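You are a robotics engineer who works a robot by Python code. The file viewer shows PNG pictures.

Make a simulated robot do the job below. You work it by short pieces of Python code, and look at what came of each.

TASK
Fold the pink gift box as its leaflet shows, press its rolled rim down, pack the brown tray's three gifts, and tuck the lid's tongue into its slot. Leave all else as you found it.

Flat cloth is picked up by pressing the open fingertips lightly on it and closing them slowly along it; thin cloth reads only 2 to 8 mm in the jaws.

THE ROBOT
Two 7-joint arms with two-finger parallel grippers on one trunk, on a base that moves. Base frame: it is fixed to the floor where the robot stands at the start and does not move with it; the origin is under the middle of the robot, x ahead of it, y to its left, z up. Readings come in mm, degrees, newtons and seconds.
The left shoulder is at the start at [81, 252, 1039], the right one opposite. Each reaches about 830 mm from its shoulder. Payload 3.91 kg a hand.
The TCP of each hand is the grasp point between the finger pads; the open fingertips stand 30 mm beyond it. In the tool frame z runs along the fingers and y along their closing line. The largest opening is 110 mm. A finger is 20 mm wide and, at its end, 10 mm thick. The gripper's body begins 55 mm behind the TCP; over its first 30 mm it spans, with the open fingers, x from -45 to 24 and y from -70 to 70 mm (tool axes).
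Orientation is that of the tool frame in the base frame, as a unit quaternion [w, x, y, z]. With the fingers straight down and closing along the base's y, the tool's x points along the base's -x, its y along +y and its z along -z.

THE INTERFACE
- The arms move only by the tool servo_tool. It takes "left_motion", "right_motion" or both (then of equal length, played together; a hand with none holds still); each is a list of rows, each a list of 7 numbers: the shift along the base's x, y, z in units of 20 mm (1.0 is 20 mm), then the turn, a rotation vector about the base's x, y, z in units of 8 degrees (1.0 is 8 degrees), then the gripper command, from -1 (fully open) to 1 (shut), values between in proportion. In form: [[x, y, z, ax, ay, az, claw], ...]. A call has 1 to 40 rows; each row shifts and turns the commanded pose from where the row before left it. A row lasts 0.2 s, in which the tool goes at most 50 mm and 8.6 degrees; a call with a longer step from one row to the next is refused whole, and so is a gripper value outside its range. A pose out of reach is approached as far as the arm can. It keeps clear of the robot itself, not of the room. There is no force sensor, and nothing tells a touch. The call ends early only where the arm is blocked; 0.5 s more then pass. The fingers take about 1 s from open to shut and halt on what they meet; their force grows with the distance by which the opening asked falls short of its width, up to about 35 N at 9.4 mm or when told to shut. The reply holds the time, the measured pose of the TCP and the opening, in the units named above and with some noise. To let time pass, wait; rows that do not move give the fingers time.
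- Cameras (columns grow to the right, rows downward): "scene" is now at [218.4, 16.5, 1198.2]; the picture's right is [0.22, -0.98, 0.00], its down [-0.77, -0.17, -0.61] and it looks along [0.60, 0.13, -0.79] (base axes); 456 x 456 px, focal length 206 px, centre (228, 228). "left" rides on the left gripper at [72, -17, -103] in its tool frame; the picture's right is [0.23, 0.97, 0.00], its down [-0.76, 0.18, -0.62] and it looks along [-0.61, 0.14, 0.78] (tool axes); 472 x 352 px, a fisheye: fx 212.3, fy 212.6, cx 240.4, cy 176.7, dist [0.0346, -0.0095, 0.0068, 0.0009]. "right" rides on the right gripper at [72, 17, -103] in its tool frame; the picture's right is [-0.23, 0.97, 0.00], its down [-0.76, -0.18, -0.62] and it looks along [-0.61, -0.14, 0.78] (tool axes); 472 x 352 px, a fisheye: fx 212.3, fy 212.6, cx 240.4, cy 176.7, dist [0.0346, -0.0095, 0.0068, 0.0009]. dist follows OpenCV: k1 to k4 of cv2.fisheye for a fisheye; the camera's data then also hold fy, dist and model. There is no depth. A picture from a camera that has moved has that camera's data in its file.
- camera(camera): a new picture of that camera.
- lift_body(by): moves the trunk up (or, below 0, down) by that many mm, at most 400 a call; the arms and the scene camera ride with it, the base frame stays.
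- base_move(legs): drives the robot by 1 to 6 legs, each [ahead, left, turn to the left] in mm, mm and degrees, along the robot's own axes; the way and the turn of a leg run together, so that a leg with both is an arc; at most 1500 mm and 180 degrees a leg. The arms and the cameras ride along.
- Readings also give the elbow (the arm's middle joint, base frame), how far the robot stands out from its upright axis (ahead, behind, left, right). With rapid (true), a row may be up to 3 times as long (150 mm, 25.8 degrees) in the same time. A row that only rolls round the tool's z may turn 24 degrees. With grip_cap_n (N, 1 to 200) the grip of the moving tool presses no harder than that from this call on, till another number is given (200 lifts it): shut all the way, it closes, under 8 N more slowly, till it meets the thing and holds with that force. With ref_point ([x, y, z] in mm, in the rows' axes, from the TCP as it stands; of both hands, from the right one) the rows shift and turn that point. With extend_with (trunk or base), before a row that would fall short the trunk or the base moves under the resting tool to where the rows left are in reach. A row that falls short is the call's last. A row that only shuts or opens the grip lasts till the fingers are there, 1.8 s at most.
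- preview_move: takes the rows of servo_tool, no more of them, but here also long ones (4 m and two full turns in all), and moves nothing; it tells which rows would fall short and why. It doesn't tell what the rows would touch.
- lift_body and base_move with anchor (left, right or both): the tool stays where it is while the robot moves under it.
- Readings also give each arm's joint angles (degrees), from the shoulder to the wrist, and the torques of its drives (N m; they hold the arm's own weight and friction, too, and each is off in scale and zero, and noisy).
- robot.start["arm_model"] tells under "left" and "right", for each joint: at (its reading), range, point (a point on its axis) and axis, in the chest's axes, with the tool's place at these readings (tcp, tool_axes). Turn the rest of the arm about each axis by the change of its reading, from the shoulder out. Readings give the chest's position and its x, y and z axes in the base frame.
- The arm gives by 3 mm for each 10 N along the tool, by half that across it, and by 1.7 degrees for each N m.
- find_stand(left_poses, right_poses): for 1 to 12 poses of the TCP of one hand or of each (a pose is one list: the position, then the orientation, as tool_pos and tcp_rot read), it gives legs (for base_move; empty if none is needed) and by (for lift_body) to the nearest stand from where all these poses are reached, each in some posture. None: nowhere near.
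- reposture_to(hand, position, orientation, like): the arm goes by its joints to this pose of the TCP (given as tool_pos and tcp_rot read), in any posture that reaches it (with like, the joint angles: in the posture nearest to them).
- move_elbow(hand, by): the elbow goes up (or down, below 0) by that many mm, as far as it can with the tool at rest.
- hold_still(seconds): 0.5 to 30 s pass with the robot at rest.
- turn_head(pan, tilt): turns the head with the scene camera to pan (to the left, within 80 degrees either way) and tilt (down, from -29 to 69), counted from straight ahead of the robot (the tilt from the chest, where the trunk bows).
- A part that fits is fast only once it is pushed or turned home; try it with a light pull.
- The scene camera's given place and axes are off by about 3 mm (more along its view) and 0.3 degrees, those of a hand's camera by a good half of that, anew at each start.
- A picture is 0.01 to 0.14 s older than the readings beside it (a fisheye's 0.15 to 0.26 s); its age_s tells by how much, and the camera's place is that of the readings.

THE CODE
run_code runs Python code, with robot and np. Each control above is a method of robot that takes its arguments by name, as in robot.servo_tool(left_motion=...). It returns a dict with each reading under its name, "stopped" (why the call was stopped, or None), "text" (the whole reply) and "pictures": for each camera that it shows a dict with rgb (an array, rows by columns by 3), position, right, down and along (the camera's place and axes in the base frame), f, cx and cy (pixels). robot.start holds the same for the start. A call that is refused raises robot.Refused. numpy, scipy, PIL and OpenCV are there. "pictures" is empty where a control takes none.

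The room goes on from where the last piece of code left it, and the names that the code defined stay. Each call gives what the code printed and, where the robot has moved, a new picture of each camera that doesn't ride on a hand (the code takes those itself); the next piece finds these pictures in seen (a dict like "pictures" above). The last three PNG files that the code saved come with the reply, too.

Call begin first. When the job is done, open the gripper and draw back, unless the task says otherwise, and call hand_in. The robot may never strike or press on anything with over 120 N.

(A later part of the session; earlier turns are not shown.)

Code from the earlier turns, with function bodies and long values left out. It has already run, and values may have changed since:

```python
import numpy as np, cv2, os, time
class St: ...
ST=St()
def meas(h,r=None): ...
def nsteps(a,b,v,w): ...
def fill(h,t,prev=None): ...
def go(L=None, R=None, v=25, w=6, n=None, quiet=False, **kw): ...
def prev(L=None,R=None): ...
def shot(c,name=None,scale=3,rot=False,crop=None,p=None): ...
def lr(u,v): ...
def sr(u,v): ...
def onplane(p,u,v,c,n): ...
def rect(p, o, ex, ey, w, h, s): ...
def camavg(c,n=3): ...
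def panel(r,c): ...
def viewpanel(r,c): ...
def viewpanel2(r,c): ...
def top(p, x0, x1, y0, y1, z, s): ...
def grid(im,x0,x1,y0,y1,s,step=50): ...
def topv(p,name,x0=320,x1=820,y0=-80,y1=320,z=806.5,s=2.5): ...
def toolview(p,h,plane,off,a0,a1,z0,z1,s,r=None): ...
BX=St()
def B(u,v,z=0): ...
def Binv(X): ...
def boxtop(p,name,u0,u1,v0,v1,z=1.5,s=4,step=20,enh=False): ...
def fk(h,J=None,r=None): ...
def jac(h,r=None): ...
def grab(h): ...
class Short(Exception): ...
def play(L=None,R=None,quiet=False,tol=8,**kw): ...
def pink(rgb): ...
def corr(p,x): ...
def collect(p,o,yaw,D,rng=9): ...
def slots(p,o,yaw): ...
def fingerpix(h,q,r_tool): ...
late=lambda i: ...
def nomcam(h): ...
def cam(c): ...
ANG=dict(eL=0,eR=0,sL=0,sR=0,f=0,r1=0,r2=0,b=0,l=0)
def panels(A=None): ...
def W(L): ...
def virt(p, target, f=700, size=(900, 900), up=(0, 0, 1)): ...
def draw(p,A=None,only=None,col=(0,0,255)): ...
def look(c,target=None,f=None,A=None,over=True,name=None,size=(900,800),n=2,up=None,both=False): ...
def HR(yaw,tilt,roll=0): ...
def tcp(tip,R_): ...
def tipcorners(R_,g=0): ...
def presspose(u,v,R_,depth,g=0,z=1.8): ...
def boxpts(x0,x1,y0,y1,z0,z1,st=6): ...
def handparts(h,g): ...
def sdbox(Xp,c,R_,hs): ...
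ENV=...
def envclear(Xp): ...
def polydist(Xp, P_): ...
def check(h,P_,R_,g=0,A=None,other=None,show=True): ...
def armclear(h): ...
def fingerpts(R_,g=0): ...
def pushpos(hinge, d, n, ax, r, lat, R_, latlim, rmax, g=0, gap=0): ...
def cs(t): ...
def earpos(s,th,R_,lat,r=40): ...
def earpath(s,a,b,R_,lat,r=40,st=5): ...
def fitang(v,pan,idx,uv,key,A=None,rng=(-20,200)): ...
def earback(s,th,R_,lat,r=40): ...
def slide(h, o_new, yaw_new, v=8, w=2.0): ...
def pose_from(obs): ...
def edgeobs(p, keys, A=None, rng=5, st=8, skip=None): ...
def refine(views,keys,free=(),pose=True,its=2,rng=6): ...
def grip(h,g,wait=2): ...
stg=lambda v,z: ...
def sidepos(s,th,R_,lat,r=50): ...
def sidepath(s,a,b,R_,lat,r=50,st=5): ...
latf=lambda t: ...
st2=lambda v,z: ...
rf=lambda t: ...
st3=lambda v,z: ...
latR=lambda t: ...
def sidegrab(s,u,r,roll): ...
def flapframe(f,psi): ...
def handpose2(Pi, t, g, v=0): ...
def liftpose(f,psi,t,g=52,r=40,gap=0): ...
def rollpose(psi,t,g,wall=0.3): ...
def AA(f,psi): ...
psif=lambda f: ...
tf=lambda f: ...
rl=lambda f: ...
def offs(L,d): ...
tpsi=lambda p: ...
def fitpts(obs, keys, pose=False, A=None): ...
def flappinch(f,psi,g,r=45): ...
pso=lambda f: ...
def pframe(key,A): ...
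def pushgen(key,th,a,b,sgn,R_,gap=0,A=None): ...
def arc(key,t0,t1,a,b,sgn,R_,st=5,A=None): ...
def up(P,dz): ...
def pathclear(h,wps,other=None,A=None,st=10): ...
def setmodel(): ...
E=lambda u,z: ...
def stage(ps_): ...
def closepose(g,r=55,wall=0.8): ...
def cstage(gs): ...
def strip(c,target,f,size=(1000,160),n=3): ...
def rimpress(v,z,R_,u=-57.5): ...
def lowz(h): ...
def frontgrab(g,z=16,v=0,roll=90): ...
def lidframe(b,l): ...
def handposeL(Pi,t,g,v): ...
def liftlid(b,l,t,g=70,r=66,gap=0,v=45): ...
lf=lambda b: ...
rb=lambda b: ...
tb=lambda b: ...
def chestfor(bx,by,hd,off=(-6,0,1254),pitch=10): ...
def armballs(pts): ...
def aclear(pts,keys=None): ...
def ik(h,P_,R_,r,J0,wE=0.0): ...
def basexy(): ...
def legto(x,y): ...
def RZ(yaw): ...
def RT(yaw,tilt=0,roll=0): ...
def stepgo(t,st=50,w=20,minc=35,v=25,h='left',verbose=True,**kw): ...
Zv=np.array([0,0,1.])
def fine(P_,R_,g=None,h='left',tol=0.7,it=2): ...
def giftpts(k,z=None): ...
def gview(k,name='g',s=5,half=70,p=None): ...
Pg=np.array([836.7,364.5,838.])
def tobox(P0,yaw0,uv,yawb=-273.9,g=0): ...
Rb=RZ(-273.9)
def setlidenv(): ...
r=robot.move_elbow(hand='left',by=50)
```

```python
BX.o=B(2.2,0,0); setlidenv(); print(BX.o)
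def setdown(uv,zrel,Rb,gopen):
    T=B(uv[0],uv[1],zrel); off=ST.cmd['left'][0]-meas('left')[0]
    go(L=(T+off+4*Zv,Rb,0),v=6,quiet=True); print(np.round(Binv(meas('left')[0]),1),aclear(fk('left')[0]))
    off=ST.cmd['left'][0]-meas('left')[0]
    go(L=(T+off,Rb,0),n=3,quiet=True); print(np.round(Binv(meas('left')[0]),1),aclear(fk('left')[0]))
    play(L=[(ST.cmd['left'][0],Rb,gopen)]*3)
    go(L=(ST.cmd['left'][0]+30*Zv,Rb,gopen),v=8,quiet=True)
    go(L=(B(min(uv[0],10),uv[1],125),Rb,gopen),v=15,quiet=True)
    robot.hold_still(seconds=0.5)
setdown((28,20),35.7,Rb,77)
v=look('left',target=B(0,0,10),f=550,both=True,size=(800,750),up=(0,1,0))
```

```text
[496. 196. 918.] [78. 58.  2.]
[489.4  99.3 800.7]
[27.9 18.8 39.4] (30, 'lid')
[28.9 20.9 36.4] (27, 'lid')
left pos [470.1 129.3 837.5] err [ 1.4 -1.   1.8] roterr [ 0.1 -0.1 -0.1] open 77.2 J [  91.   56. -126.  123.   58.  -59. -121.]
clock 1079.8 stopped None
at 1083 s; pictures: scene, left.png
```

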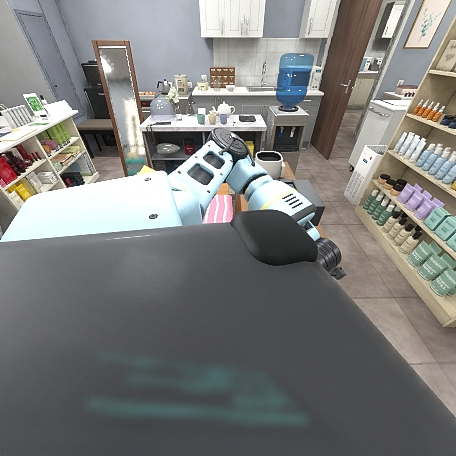

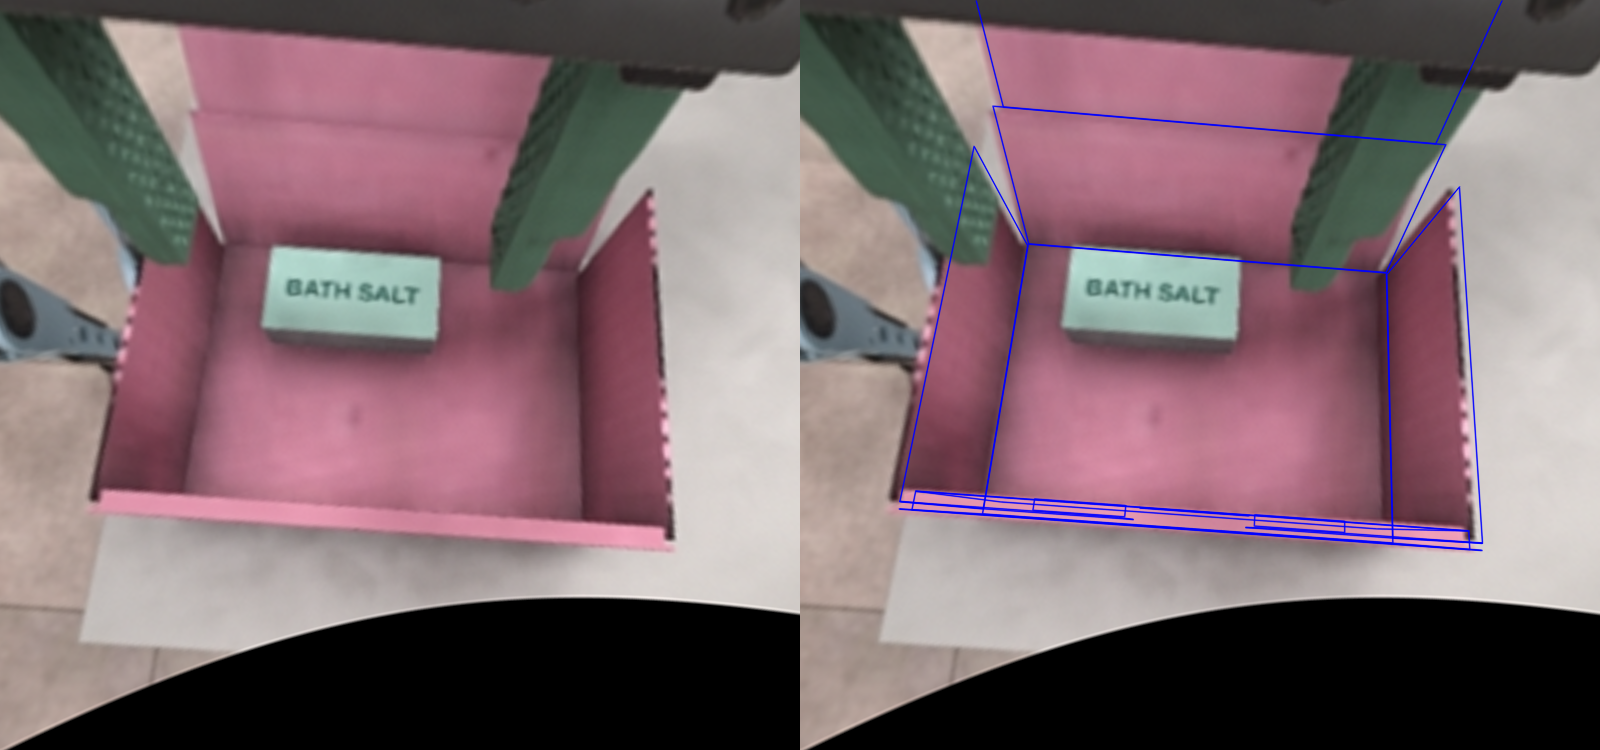

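```python
BX.o=B(0,2,0); setlidenv()
def totray(Pg,yaw0,g,yawb=-273.9,zs=60):
    stepgo((B(0,15,225),RZ(yawb),g),st=60,verbose=False,minc=15)
    stepgo((np.array([620,110,1050]),RZ((yaw0+2*yawb)/3),g),st=80,w=40,verbose=False)
    stepgo((np.array([760,230,1040]),RZ((2*yaw0+yawb)/3),g),st=80,w=40,verbose=False)
    stepgo((np.r_[Pg[:2],990],RZ(yaw0),g),st=80,w=40,verbose=False)
    stepgo((Pg+zs*Zv,RZ(yaw0),g),st=35)
Pp=np.array([875,446.3,838.])
totray(Pp,-13,92)
stepgo((Pp+30*Zv,RZ(-13),92),st=30)
fine(Pp+30*Zv,RZ(-13),tol=1.2,it=1); robot.hold_still(seconds=0.5)
p=gview('purple')
```

```text
[494. 196. 918.] [78. 58.  2.]
[875. 445. 959.] elbow [ 624.  616. 1203.] (70, 'leaf') [ 114.  123. -110.   86.   83.  -80.   27.]
[876. 444. 929.] elbow [ 626.  612. 1194.] (58, 'leaf') [ 116.  122. -117.   84.   83.  -76.   26.]
[875. 446. 897.] elbow [ 631.  605. 1189.] (48, 'leaf') [ 118.  121. -124.   81.   83.  -71.   26.]
[875. 445. 868.] elbow [ 635.  595. 1179.] (37, 'leaf') [ 121.  120. -130.   78.   84.  -67.   25.]
fine err [-0.3  1.2  1.1] open 92.6 (36, 'leaf')
at 1104 s; pictures: scene, g.png
```

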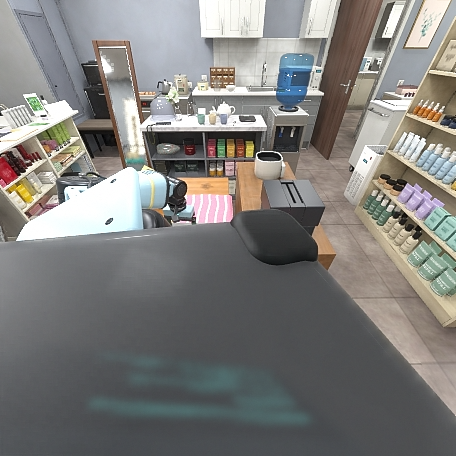

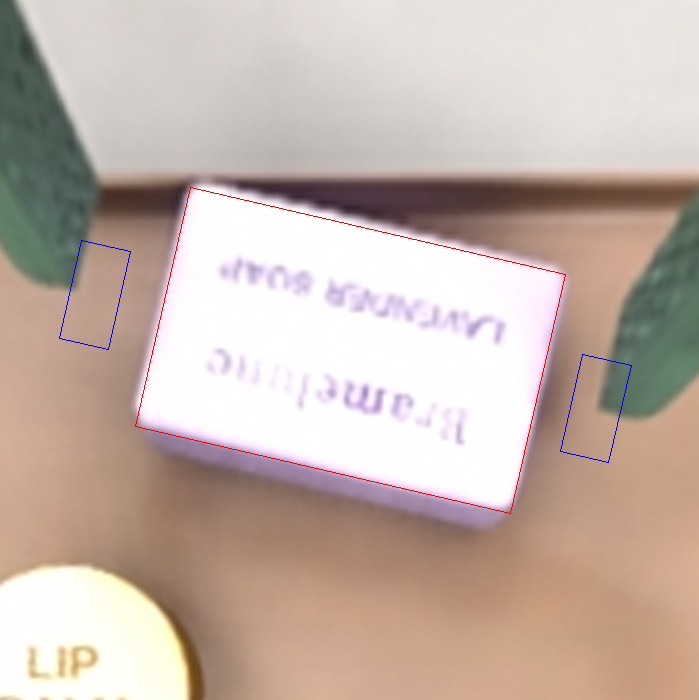

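```python
def elb(by,h='left'):
    r=robot.move_elbow(hand=h,by=by); ST.last=r; pts=fk(h)[0]
    print(r['text'].split('clock')[0],'elbow',np.round(pts[3]),aclear(pts),np.round(r[h+'_joint angles']),np.round(meas(h)[0],1))
elb(70)
Pp=np.array([875.6,446.3,838.])
off=ST.cmd['left'][0]-meas('left')[0]
stepgo((Pp+off*0.5,RZ(-13),92),st=15,v=8,minc=25)
fine(Pp,RZ(-13),tol=1.6,it=1)
play(L=[(ST.cmd['left'][0],RZ(-13),0)]*2,grip_cap_n=14)
zg=meas('left')[0][2]; print('grasp z',zg)
go(L=(ST.cmd['left'][0]+40*Zv,None,0),v=8)
robot.hold_still(seconds=0.5)
p=cam('left'); shot('left',p=p,rot=True)
```

```text
elbow [ 663.  569. 1245.] (68, 'leaf') [  93.  111. -124.   78.  103.  -51.   24.] [874.7 447.  869.2]
[875. 448. 858.] elbow [ 667.  563. 1242.] (67, 'leaf') [  94.  110. -127.   77.  105.  -49.   23.]
[875. 445. 849.] elbow [ 670.  557. 1239.] (65, 'leaf') [  94.  108. -130.   76.  106.  -47.   22.]
[876. 446. 837.] elbow [ 674.  549. 1235.] (64, 'leaf') [  96.  106. -133.   74.  108.  -46.   21.]
fine err [ 0.4 -0.8 -0.7] open 92.6 (64, 'leaf')
left pos [876.1 445.2 837.3] err [ 0.5 -1.4 -0. ] roterr [-0.4 -0.1  0.3] open 77.7 J [  96.  106. -133.   74.  108.  -46.   21.]
clock 1110.0 stopped None
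grasp z 837.3
left pos [876.8 445.9 876.4] err [ 1.1 -0.7 -0.9] roterr [-0.4 -0.1  0.3] open 77.7 J [  91.  112. -121.   79.  103.  -52.   24.]
clock 1111.5 stopped None
at 1112 s; pictures: scene, left.png
```

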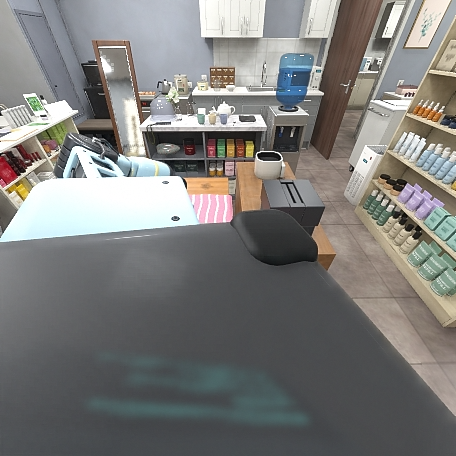

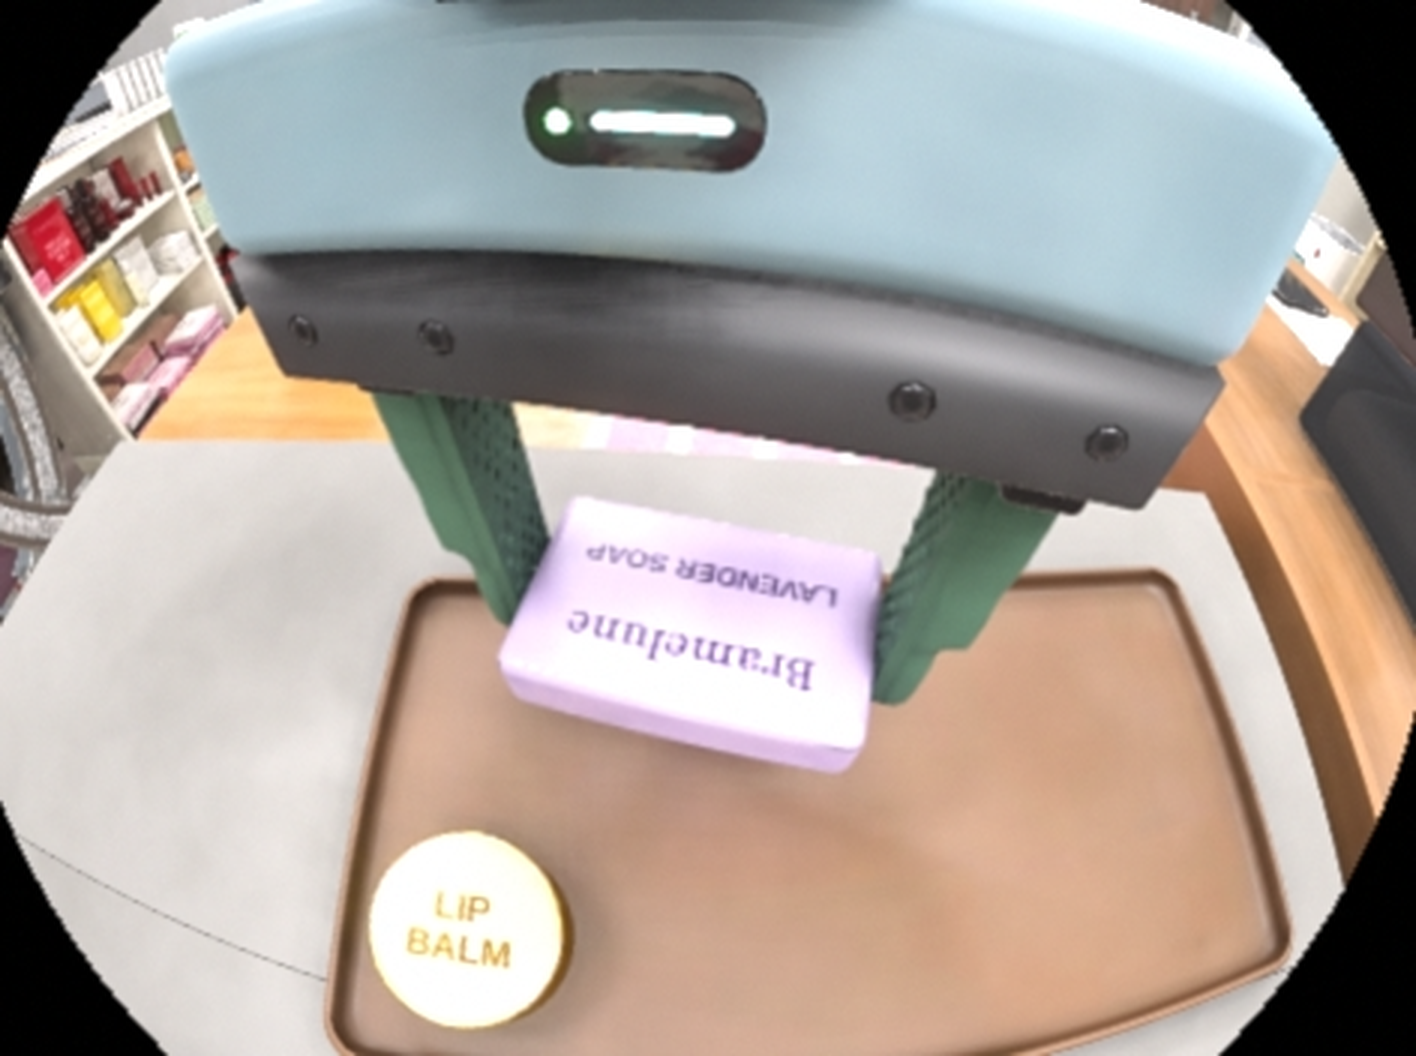

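```python
tobox(Pp,-13,(3,18))
stepgo((B(-22,18,120),Rb,0),st=50,minc=15)
elb(40)
stepgo((B(-22,18,62),Rb,0),st=30,minc=15,v=10)
fine(B(-22,18,62),Rb,tol=1.2,it=1)
check('left',meas('left')[0],meas('left')[1],85)
robot.hold_still(seconds=0.5)
v=look('left',target=B(-5,5,10),f=400,both=True,size=(800,750),up=(0,1,0))
```

```text
[ 569.   98. 1032.] elbow [ 710.  370. 1230.] (94, 'leaf') [ 86.  75. -80. 124.  85. -89. -93.]
[ 518.   86. 1024.] elbow [ 704.  332. 1224.] (91, 'leaf') [  87.   68.  -83.  127.   84.  -89. -112.]
[ 467.   77. 1015.] elbow [ 692.  290. 1213.] (85, 'leaf') [  86.   61.  -84.  128.   82.  -90. -132.]
[468.  78. 968.] elbow [ 689.  289. 1197.] (71, 'leaf') [  83.   60.  -88.  126.   75.  -84. -132.]
[468.  76. 921.] elbow [ 684.  288. 1177.] (52, 'leaf') [  78.   58.  -91.  123.   69.  -80. -133.]
 elbow [ 687.  267. 1218.] (92, 'leaf') [  94.   57. -110.  123.   73.  -71. -130.] [468.7  77.7 919.6]
[468.  78. 891.] elbow [ 683.  262. 1204.] (82, 'lid') [  90.   56. -111.  120.   70.  -68. -130.]
[468.  76. 864.] elbow [ 678.  256. 1190.] (63, 'lid') [  87.   54. -112.  117.   67.  -66. -129.]
fine err [-1.1 -0.2 -0.7] open 77.7 (61, 'lid')
tip:table 31.2 [('sL', 9.4), ('r2', 22.6)] | fing:table 61.2 [('sL', 5.5), ('r2', 22.6)] | body:lid 68.6 [] | cam:lid 157.6 [] | wrist:lid 91.6 []
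at 1135 s; pictures: scene, left.png
```

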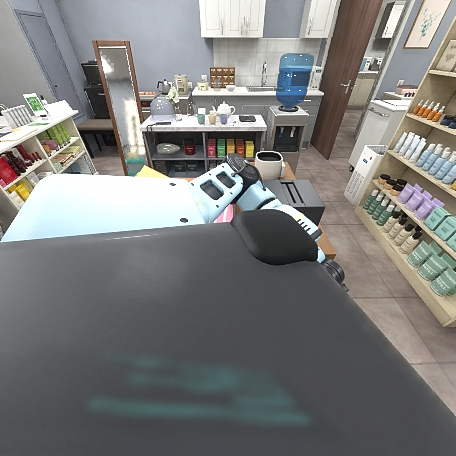

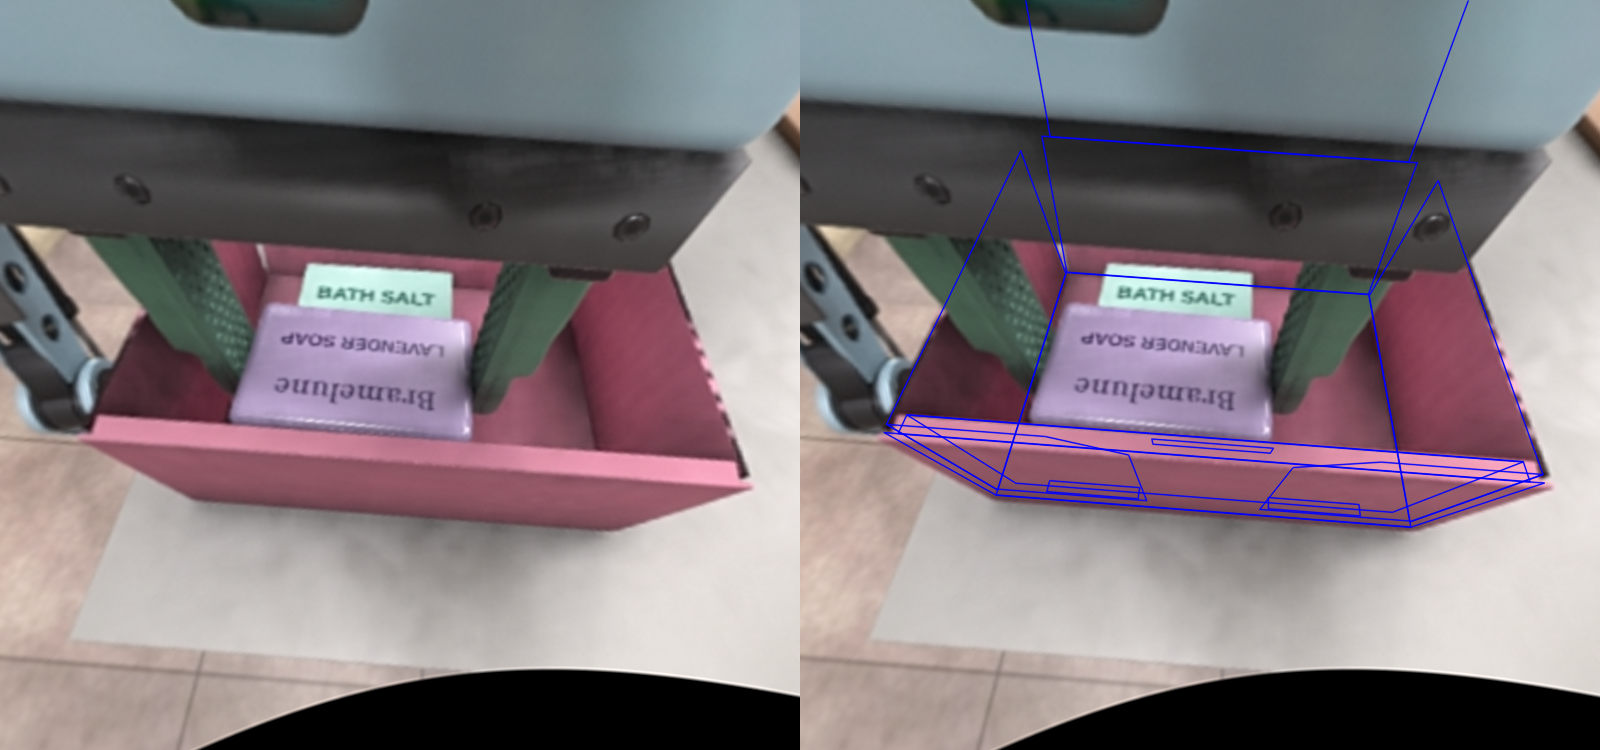

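```python
setdown((-22.5,17),33.6,Rb,85)
stepgo((B(25,0,150),Rb,100),st=50,minc=15)
robot.hold_still(seconds=0.5)
v=look('left',target=B(0,0,10),f=600,both=True,size=(800,750),up=(0,1,0))
```

```text
[-21.1  15.9  37.8] (45, 'lid')
[-22.7  17.3  34.4] (45, 'lid')
left pos [468.2  76.9 833.7] err [-0.3 -2.6  0.3] roterr [ 0.1 -0.1 -0.2] open 84.6 J [  84.   52. -113.  114.   64.  -63. -129.]
clock 1138.2 stopped None
[478. 100. 940.] elbow [ 698.  295. 1226.] (92, 'leaf') [  94.   62. -109.  128.   73.  -73. -130.]
[489. 122. 952.] elbow [ 706.  324. 1231.] (95, 'leaf') [  96.   67. -109.  132.   73.  -75. -132.]
at 1143 s; pictures: scene, left.png
```

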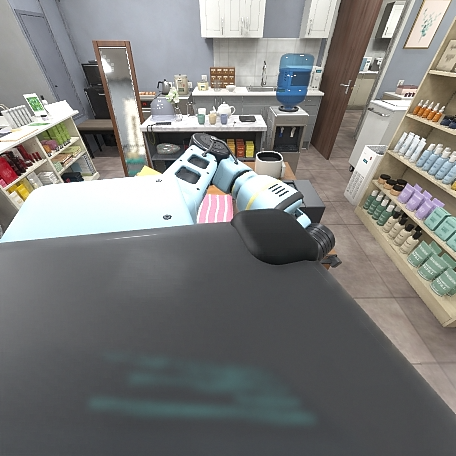

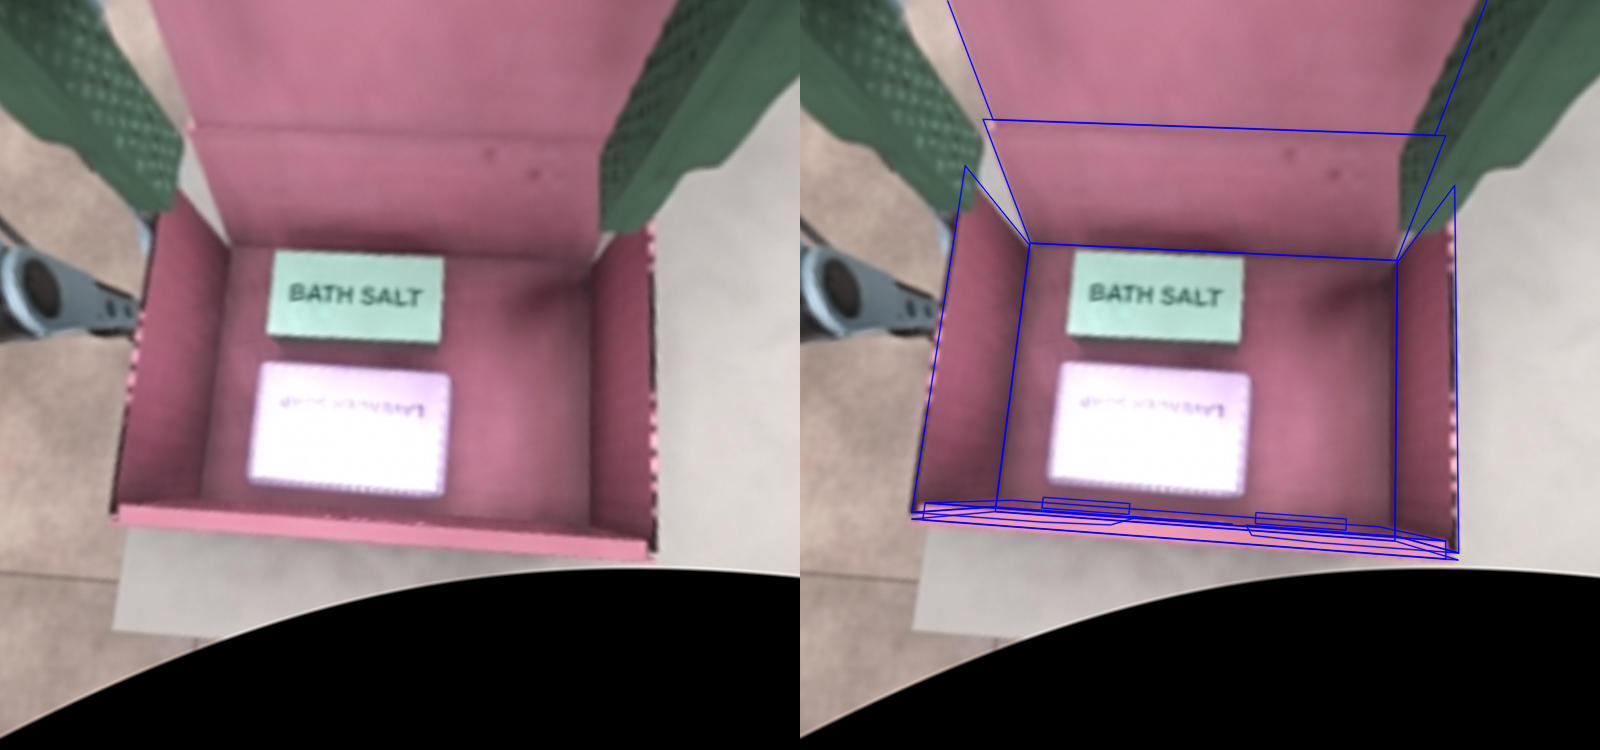

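```python
Py=np.array([806.7,503.7,840.])
totray(Py,-45,60,zs=130)
elb(120)
stepgo((Py+70*Zv,RZ(-45),60),st=20,minc=30)
elb(60)
```

```text
[807. 502. 971.] elbow [ 560.  671. 1233.] (52, 'leaf') [ 102.  137. -105.  102.   86.  -77.   -5.]
 elbow [ 597.  625. 1350.] (95, 'leaf') [  68.  131. -102.  102.  108.  -50.   -8.] [806.4 501.9 971.3]
[807. 502. 950.] elbow [ 606.  621. 1340.] (81, 'leaf') [  68.  129. -105.  101.  107.  -48.   -8.]
[808. 502. 930.] elbow [ 613.  616. 1331.] (68, 'leaf') [  69.  127. -108.   99.  107.  -45.   -8.]
[808. 502. 909.] elbow [ 622.  610. 1320.] (56, 'leaf') [  70.  124. -112.   98.  106.  -42.   -8.]
 elbow [ 659.  530. 1369.] (77, 'leaf') [  35.  119. -100.   98.  140.  -25.  -27.] [806.3 502.  910.6]
at 1162 s; pictures: scene
```

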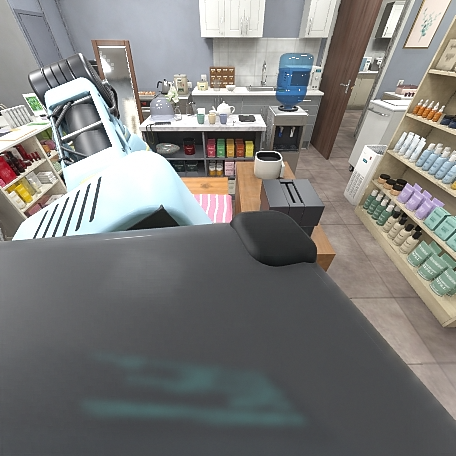

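```python
stepgo((Py+28*Zv,RZ(-45),60),st=15,minc=30,v=10)
fine(Py+28*Zv,RZ(-45),tol=1.0,it=1); robot.hold_still(seconds=0.5)
p=gview('yellow',half=55,s=6); shot('left',p=p,rot=True)
check('left',Py,RZ(-45),60)
```

```text
[808. 502. 896.] elbow [ 665.  528. 1358.] (68, 'leaf') [  36.  117. -101.   97.  140.  -24.  -27.]
[807. 502. 882.] elbow [ 670.  527. 1346.] (60, 'leaf') [  36.  115. -102.   95.  140.  -23.  -28.]
[808. 502. 869.] elbow [ 674.  525. 1335.] (53, 'leaf') [  37.  113. -104.   94.  140.  -22.  -28.]
fine err [-0.5 -0.3 -1. ] open 59.6 (52, 'leaf')
tip:table 9.3 [] | fing:table 39.3 [] | body:table 94.3 [] | cam:leaf 73.8 [] | wrist:leaf 84.9 []
at 1166 s; pictures: scene, g.png, left.png
```

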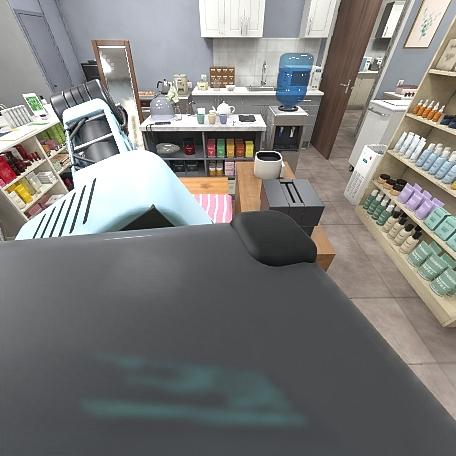

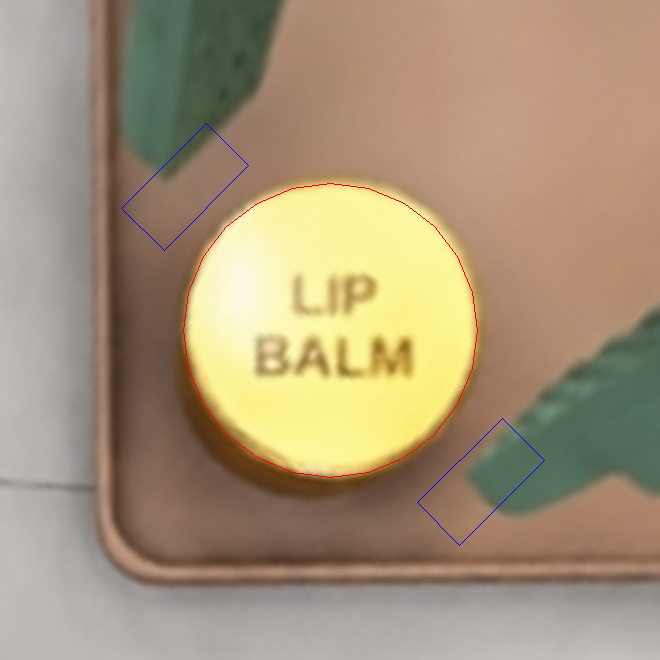

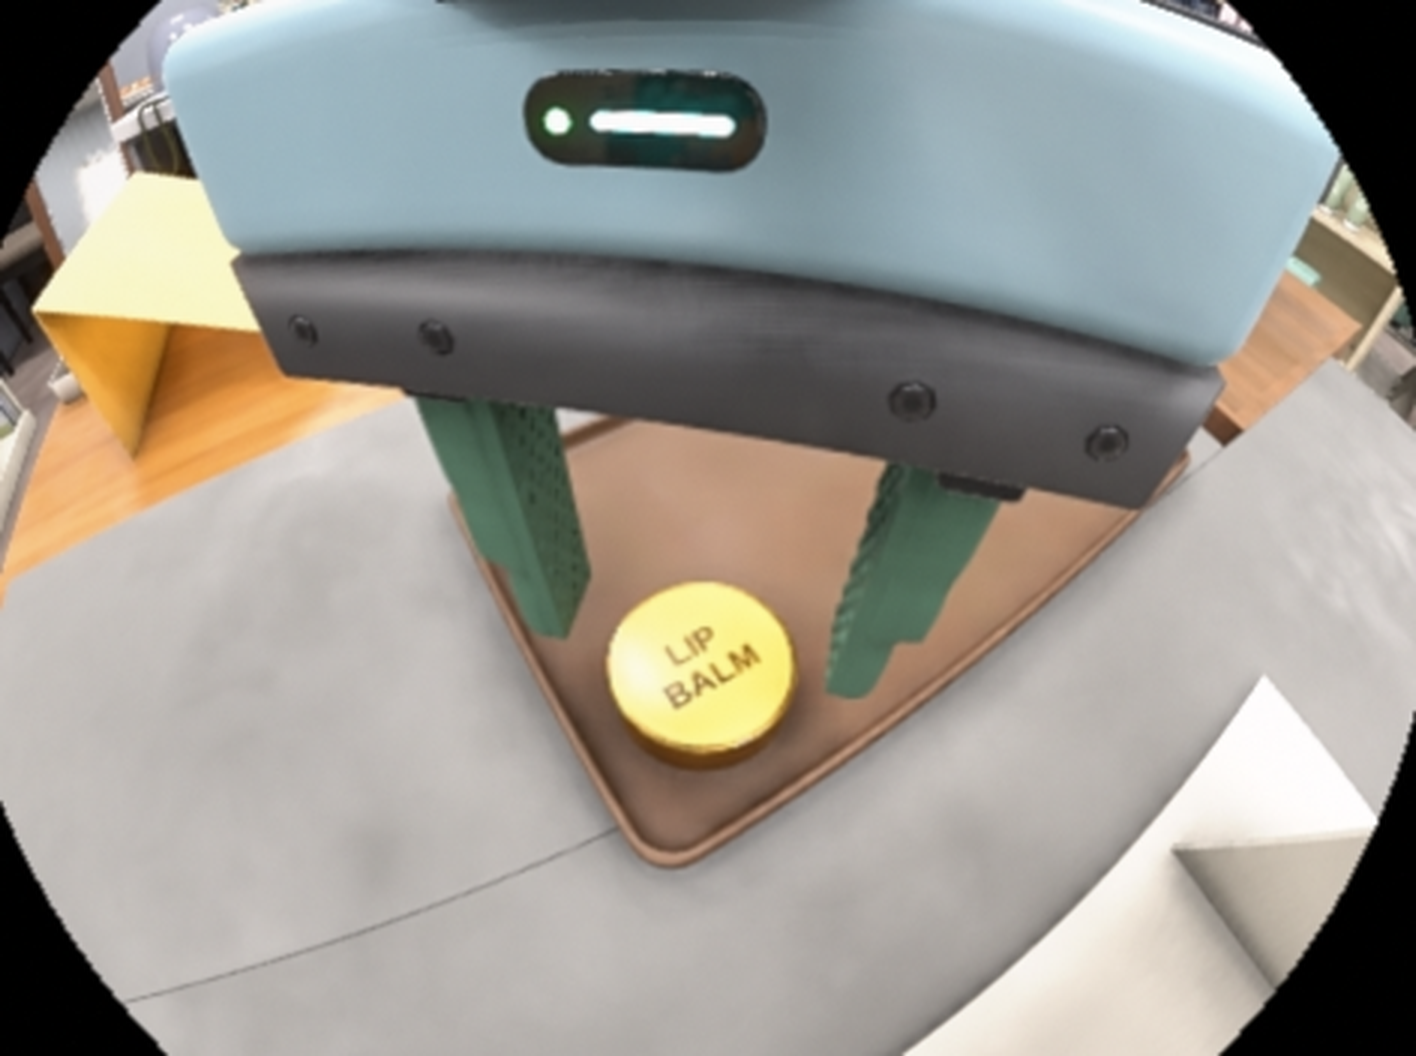

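```python
Py=np.array([807.8,502.7,840.5])
off=ST.cmd['left'][0]-meas('left')[0]; print(off)
stepgo((Py+12*Zv+np.array([-0.7,1.0,0]),RZ(-45),56),st=15,v=8,minc=28)
print(meas('left')[0]-Py)
off=ST.cmd['left'][0]-meas('left')[0]
stepgo((Py+off,RZ(-45),56),st=15,v=5,minc=28)
print(meas('left')[0]-Py)
play(L=[(ST.cmd['left'][0],RZ(-45),0)]*2,grip_cap_n=14)
zg=meas('left')[0][2]; print('grasp z',zg)
stepgo((ST.cmd['left'][0]+40*Zv,None,0),v=8,st=20,minc=28)
robot.hold_still(seconds=0.5)
p=cam('left'); shot('left',p=p,rot=True)
```

```text
[-0.4  2.1  0. ]
[808. 502. 853.] elbow [ 679.  522. 1322.] (46, 'leaf') [  39.  110. -106.   92.  141.  -21.  -28.]
[-0.1 -0.6 12.5]
[807. 502. 840.] elbow [ 682.  520. 1310.] (41, 'leaf') [  40.  108. -108.   91.  142.  -20.  -29.]
[-1.2 -0.7 -0.9]
left pos [806.8 502.1 839.7] err [-0.4 -2.2 -0.3] roterr [-0.2  0.1  0.1] open 48.0 J [  40.  108. -108.   91.  142.  -20.  -29.]
clock 1169.0 stopped None
grasp z 839.7
[807. 501. 861.] elbow [ 676.  524. 1328.] (49, 'leaf') [  38.  112. -105.   93.  140.  -21.  -28.]
[807. 502. 881.] elbow [ 669.  528. 1345.] (59, 'leaf') [  38.  115. -103.   95.  139.  -23.  -27.]
at 1172 s; pictures: scene, left.png
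```

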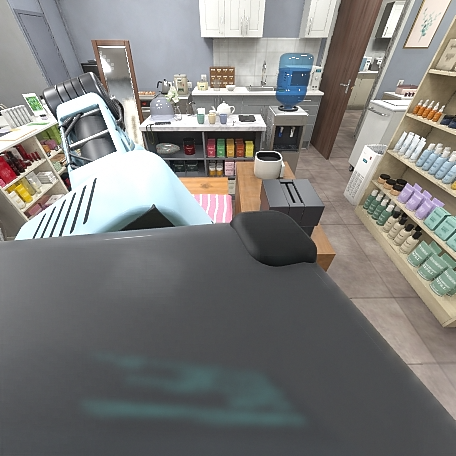

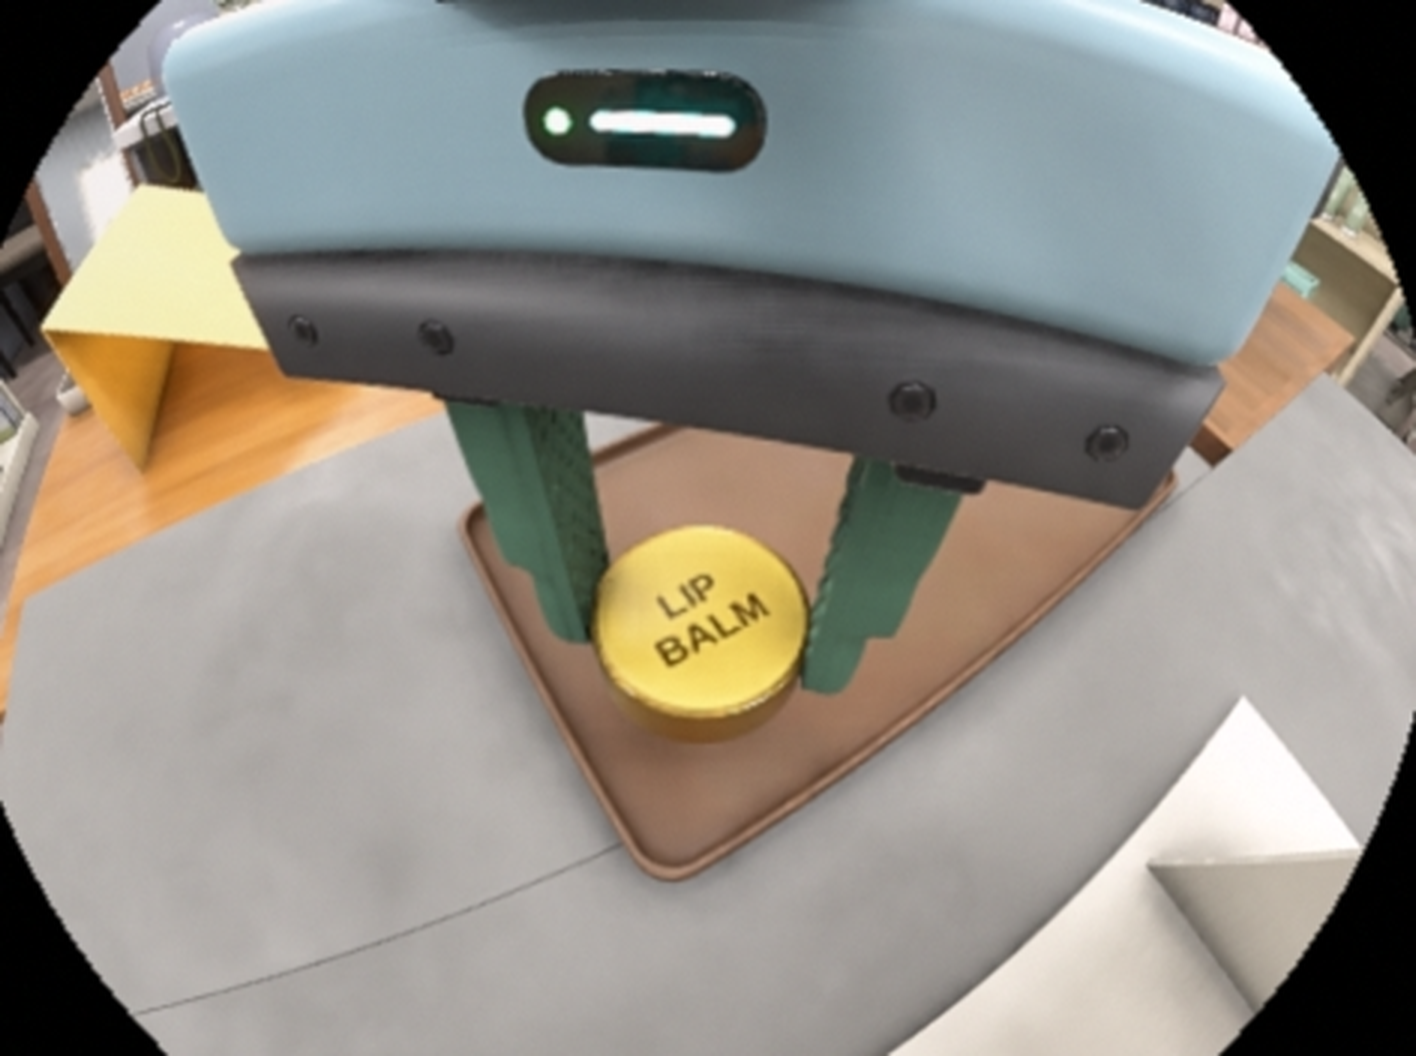

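```python
Ry4=RZ(-3.9)
stepgo((np.array([815,490,990]),RZ(-45),0),st=40,minc=28,verbose=False)
elb(-70)
w=[(np.array([770,240,1040]),RZ(-30),0),(np.array([640,110,1040]),RZ(-15),0),(B(-10,-50,215),Ry4,0),(B(2,-50,36),Ry4,0)]
r=prev(L=w)
check('left',B(2,-50,36),Ry4,56)
if 'every row' in r['text']:
    for t in w[:3]: stepgo(t,st=70,verbose=False)
    stepgo((B(0,-50,125),Ry4,0),st=45,minc=15)
    robot.hold_still(seconds=0.5)
    v=look('left',target=B(0,-20,10),f=500,both=True,size=(800,750),up=(0,1,0))
```

```text
elbow [ 596.  626. 1348.] (108, 'leaf') [ 68. 131. -98. 101. 108. -55.  -7.] [814.9 487.3 991.1]
every row is in reach
tip:table 6.0 [('base', 4.2), ('b', 17.8)] | fing:lid 33.3 [('r2', 15.0), ('r1', 15.0)] | body:lid 15.7 [('l', 16.8), ('eR', 21.4)] | cam:lid 90.4 [] | wrist:lid 57.5 []
[537.  87. 986.] elbow [ 698.  351. 1160.] (32, 'leaf') [ 58.  67. -55. 125.  75. -95. 123.]
[538.  91. 956.] elbow [ 697.  356. 1151.] (24, 'leaf') [ 55.  67. -57. 124.  71. -91. 122.]
[538.  96. 926.] elbow [ 694.  361. 1143.] (15, 'leaf') [ 52.  67. -58. 123.  67. -87. 122.]
at 1189 s; pictures: scene, left.png
```

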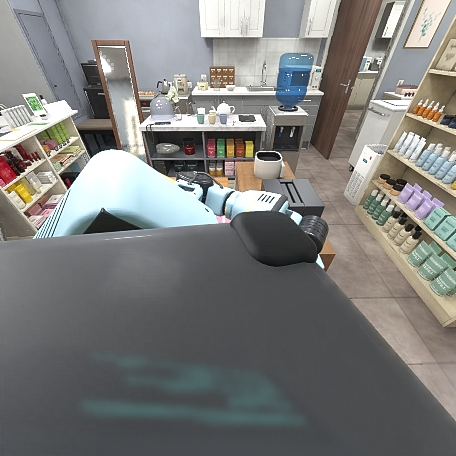

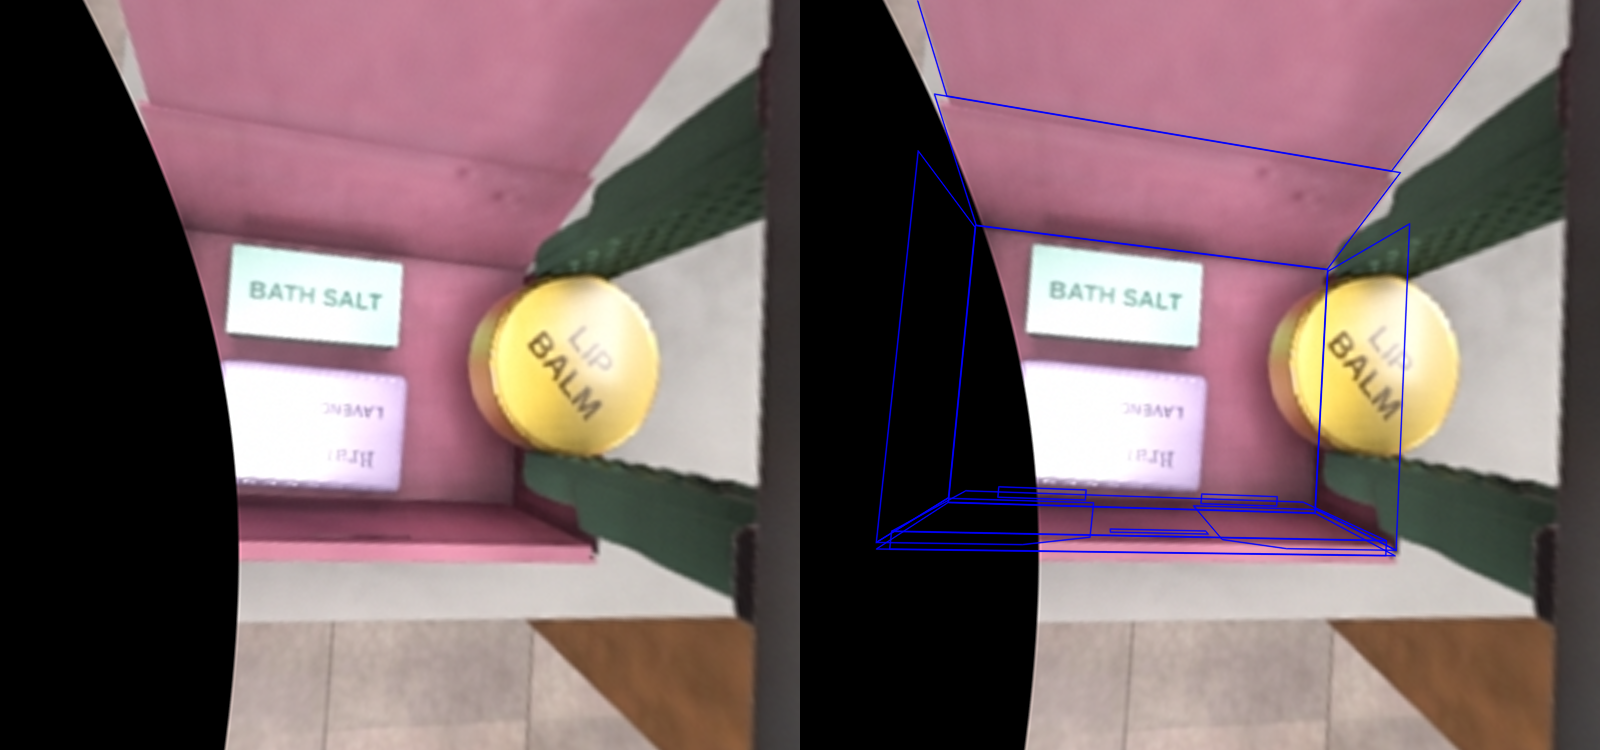

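```python
elb(120)
stepgo((B(0,-49,60),Ry4,0),st=25,minc=15,v=10)
fine(B(0,-49,60),Ry4,tol=1.2,it=1)
check('left',meas('left')[0],meas('left')[1],56)
robot.hold_still(seconds=0.5)
v=look('left',target=B(0,-40,10),f=450,both=True,size=(800,750),up=(0,1,0))
```

```text
elbow [ 703.  312. 1261.] (110, 'leaf') [ 112.   65. -129.  123.   77.  -63.  130.] [537.   94.9 927.7]
[536.  95. 906.] elbow [ 702.  307. 1247.] (92, 'lid') [ 106.   64. -127.  121.   75.  -62.  130.]
[535.  94. 884.] elbow [ 701.  306. 1228.] (72, 'lid') [  99.   64. -122.  119.   72.  -62.  130.]
[537.  96. 863.] elbow [ 698.  299. 1218.] (56, 'lid') [  96.   62. -122.  116.   70.  -59.  131.]
fine err [ 0.2 -1.9 -0.8] open 48.0 (54, 'lid')
tip:table 29.2 [('r2', 15.0), ('r1', 17.4)] | fing:lid 37.2 [('r2', 11.0), ('r1', 11.0)] | body:lid 26.3 [('l', 27.4)] | cam:lid 100.5 [] | wrist:lid 71.8 []
at 1196 s; pictures: scene, left.png
```

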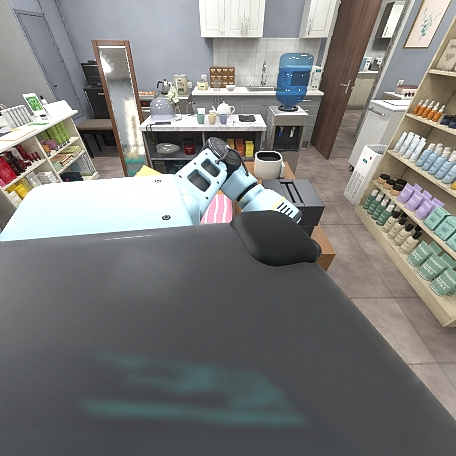

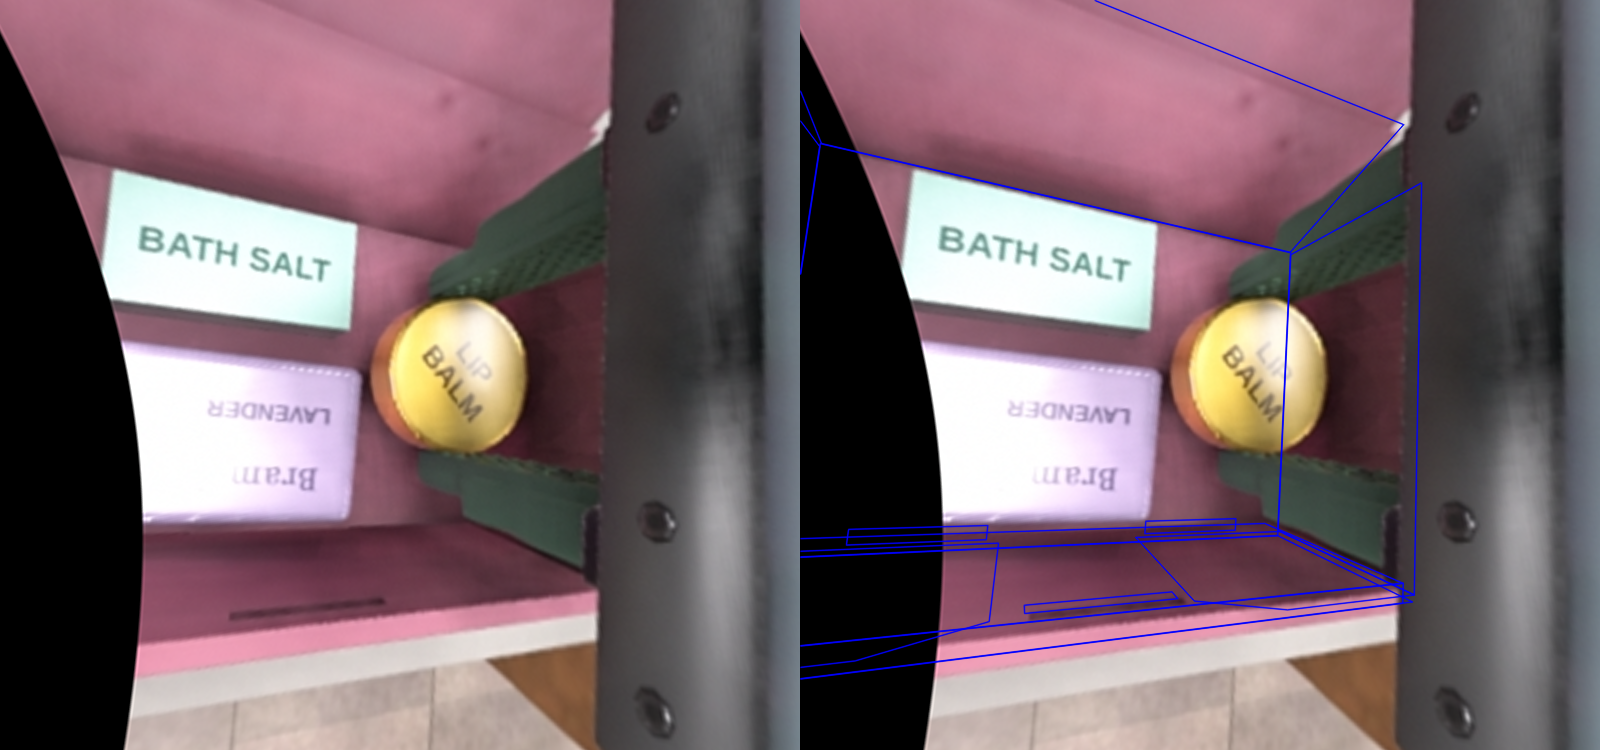

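```python
setdown((3,-50.5),36.0,Ry4,56)
stepgo((B(15,-70,150),Ry4,100),st=30,minc=15)
robot.hold_still(seconds=0.5)
v=look('left',target=B(0,0,10),f=600,both=True,size=(800,750),up=(0,1,0))
```

```text
[  3.  -50.4  39.4] (39, 'lid')
[  4.6 -50.6  37.2] (37, 'lid')
left pos [538.3 101.  837.4] err [0.8 0.1 1.4] roterr [-0.1 -0.1  0.2] open 56.1 J [  92.   62. -122.  114.   67.  -56.  132.]
clock 1199.0 stopped None
[549. 103. 938.] elbow [ 709.  339. 1248.] (97, 'leaf') [ 106.   70. -120.  124.   77.  -69.  127.]
[557. 108. 952.] elbow [ 711.  355. 1250.] (94, 'leaf') [ 107.   73. -119.  124.   78.  -71.  124.]
at 1204 s; pictures: scene, left.png
```

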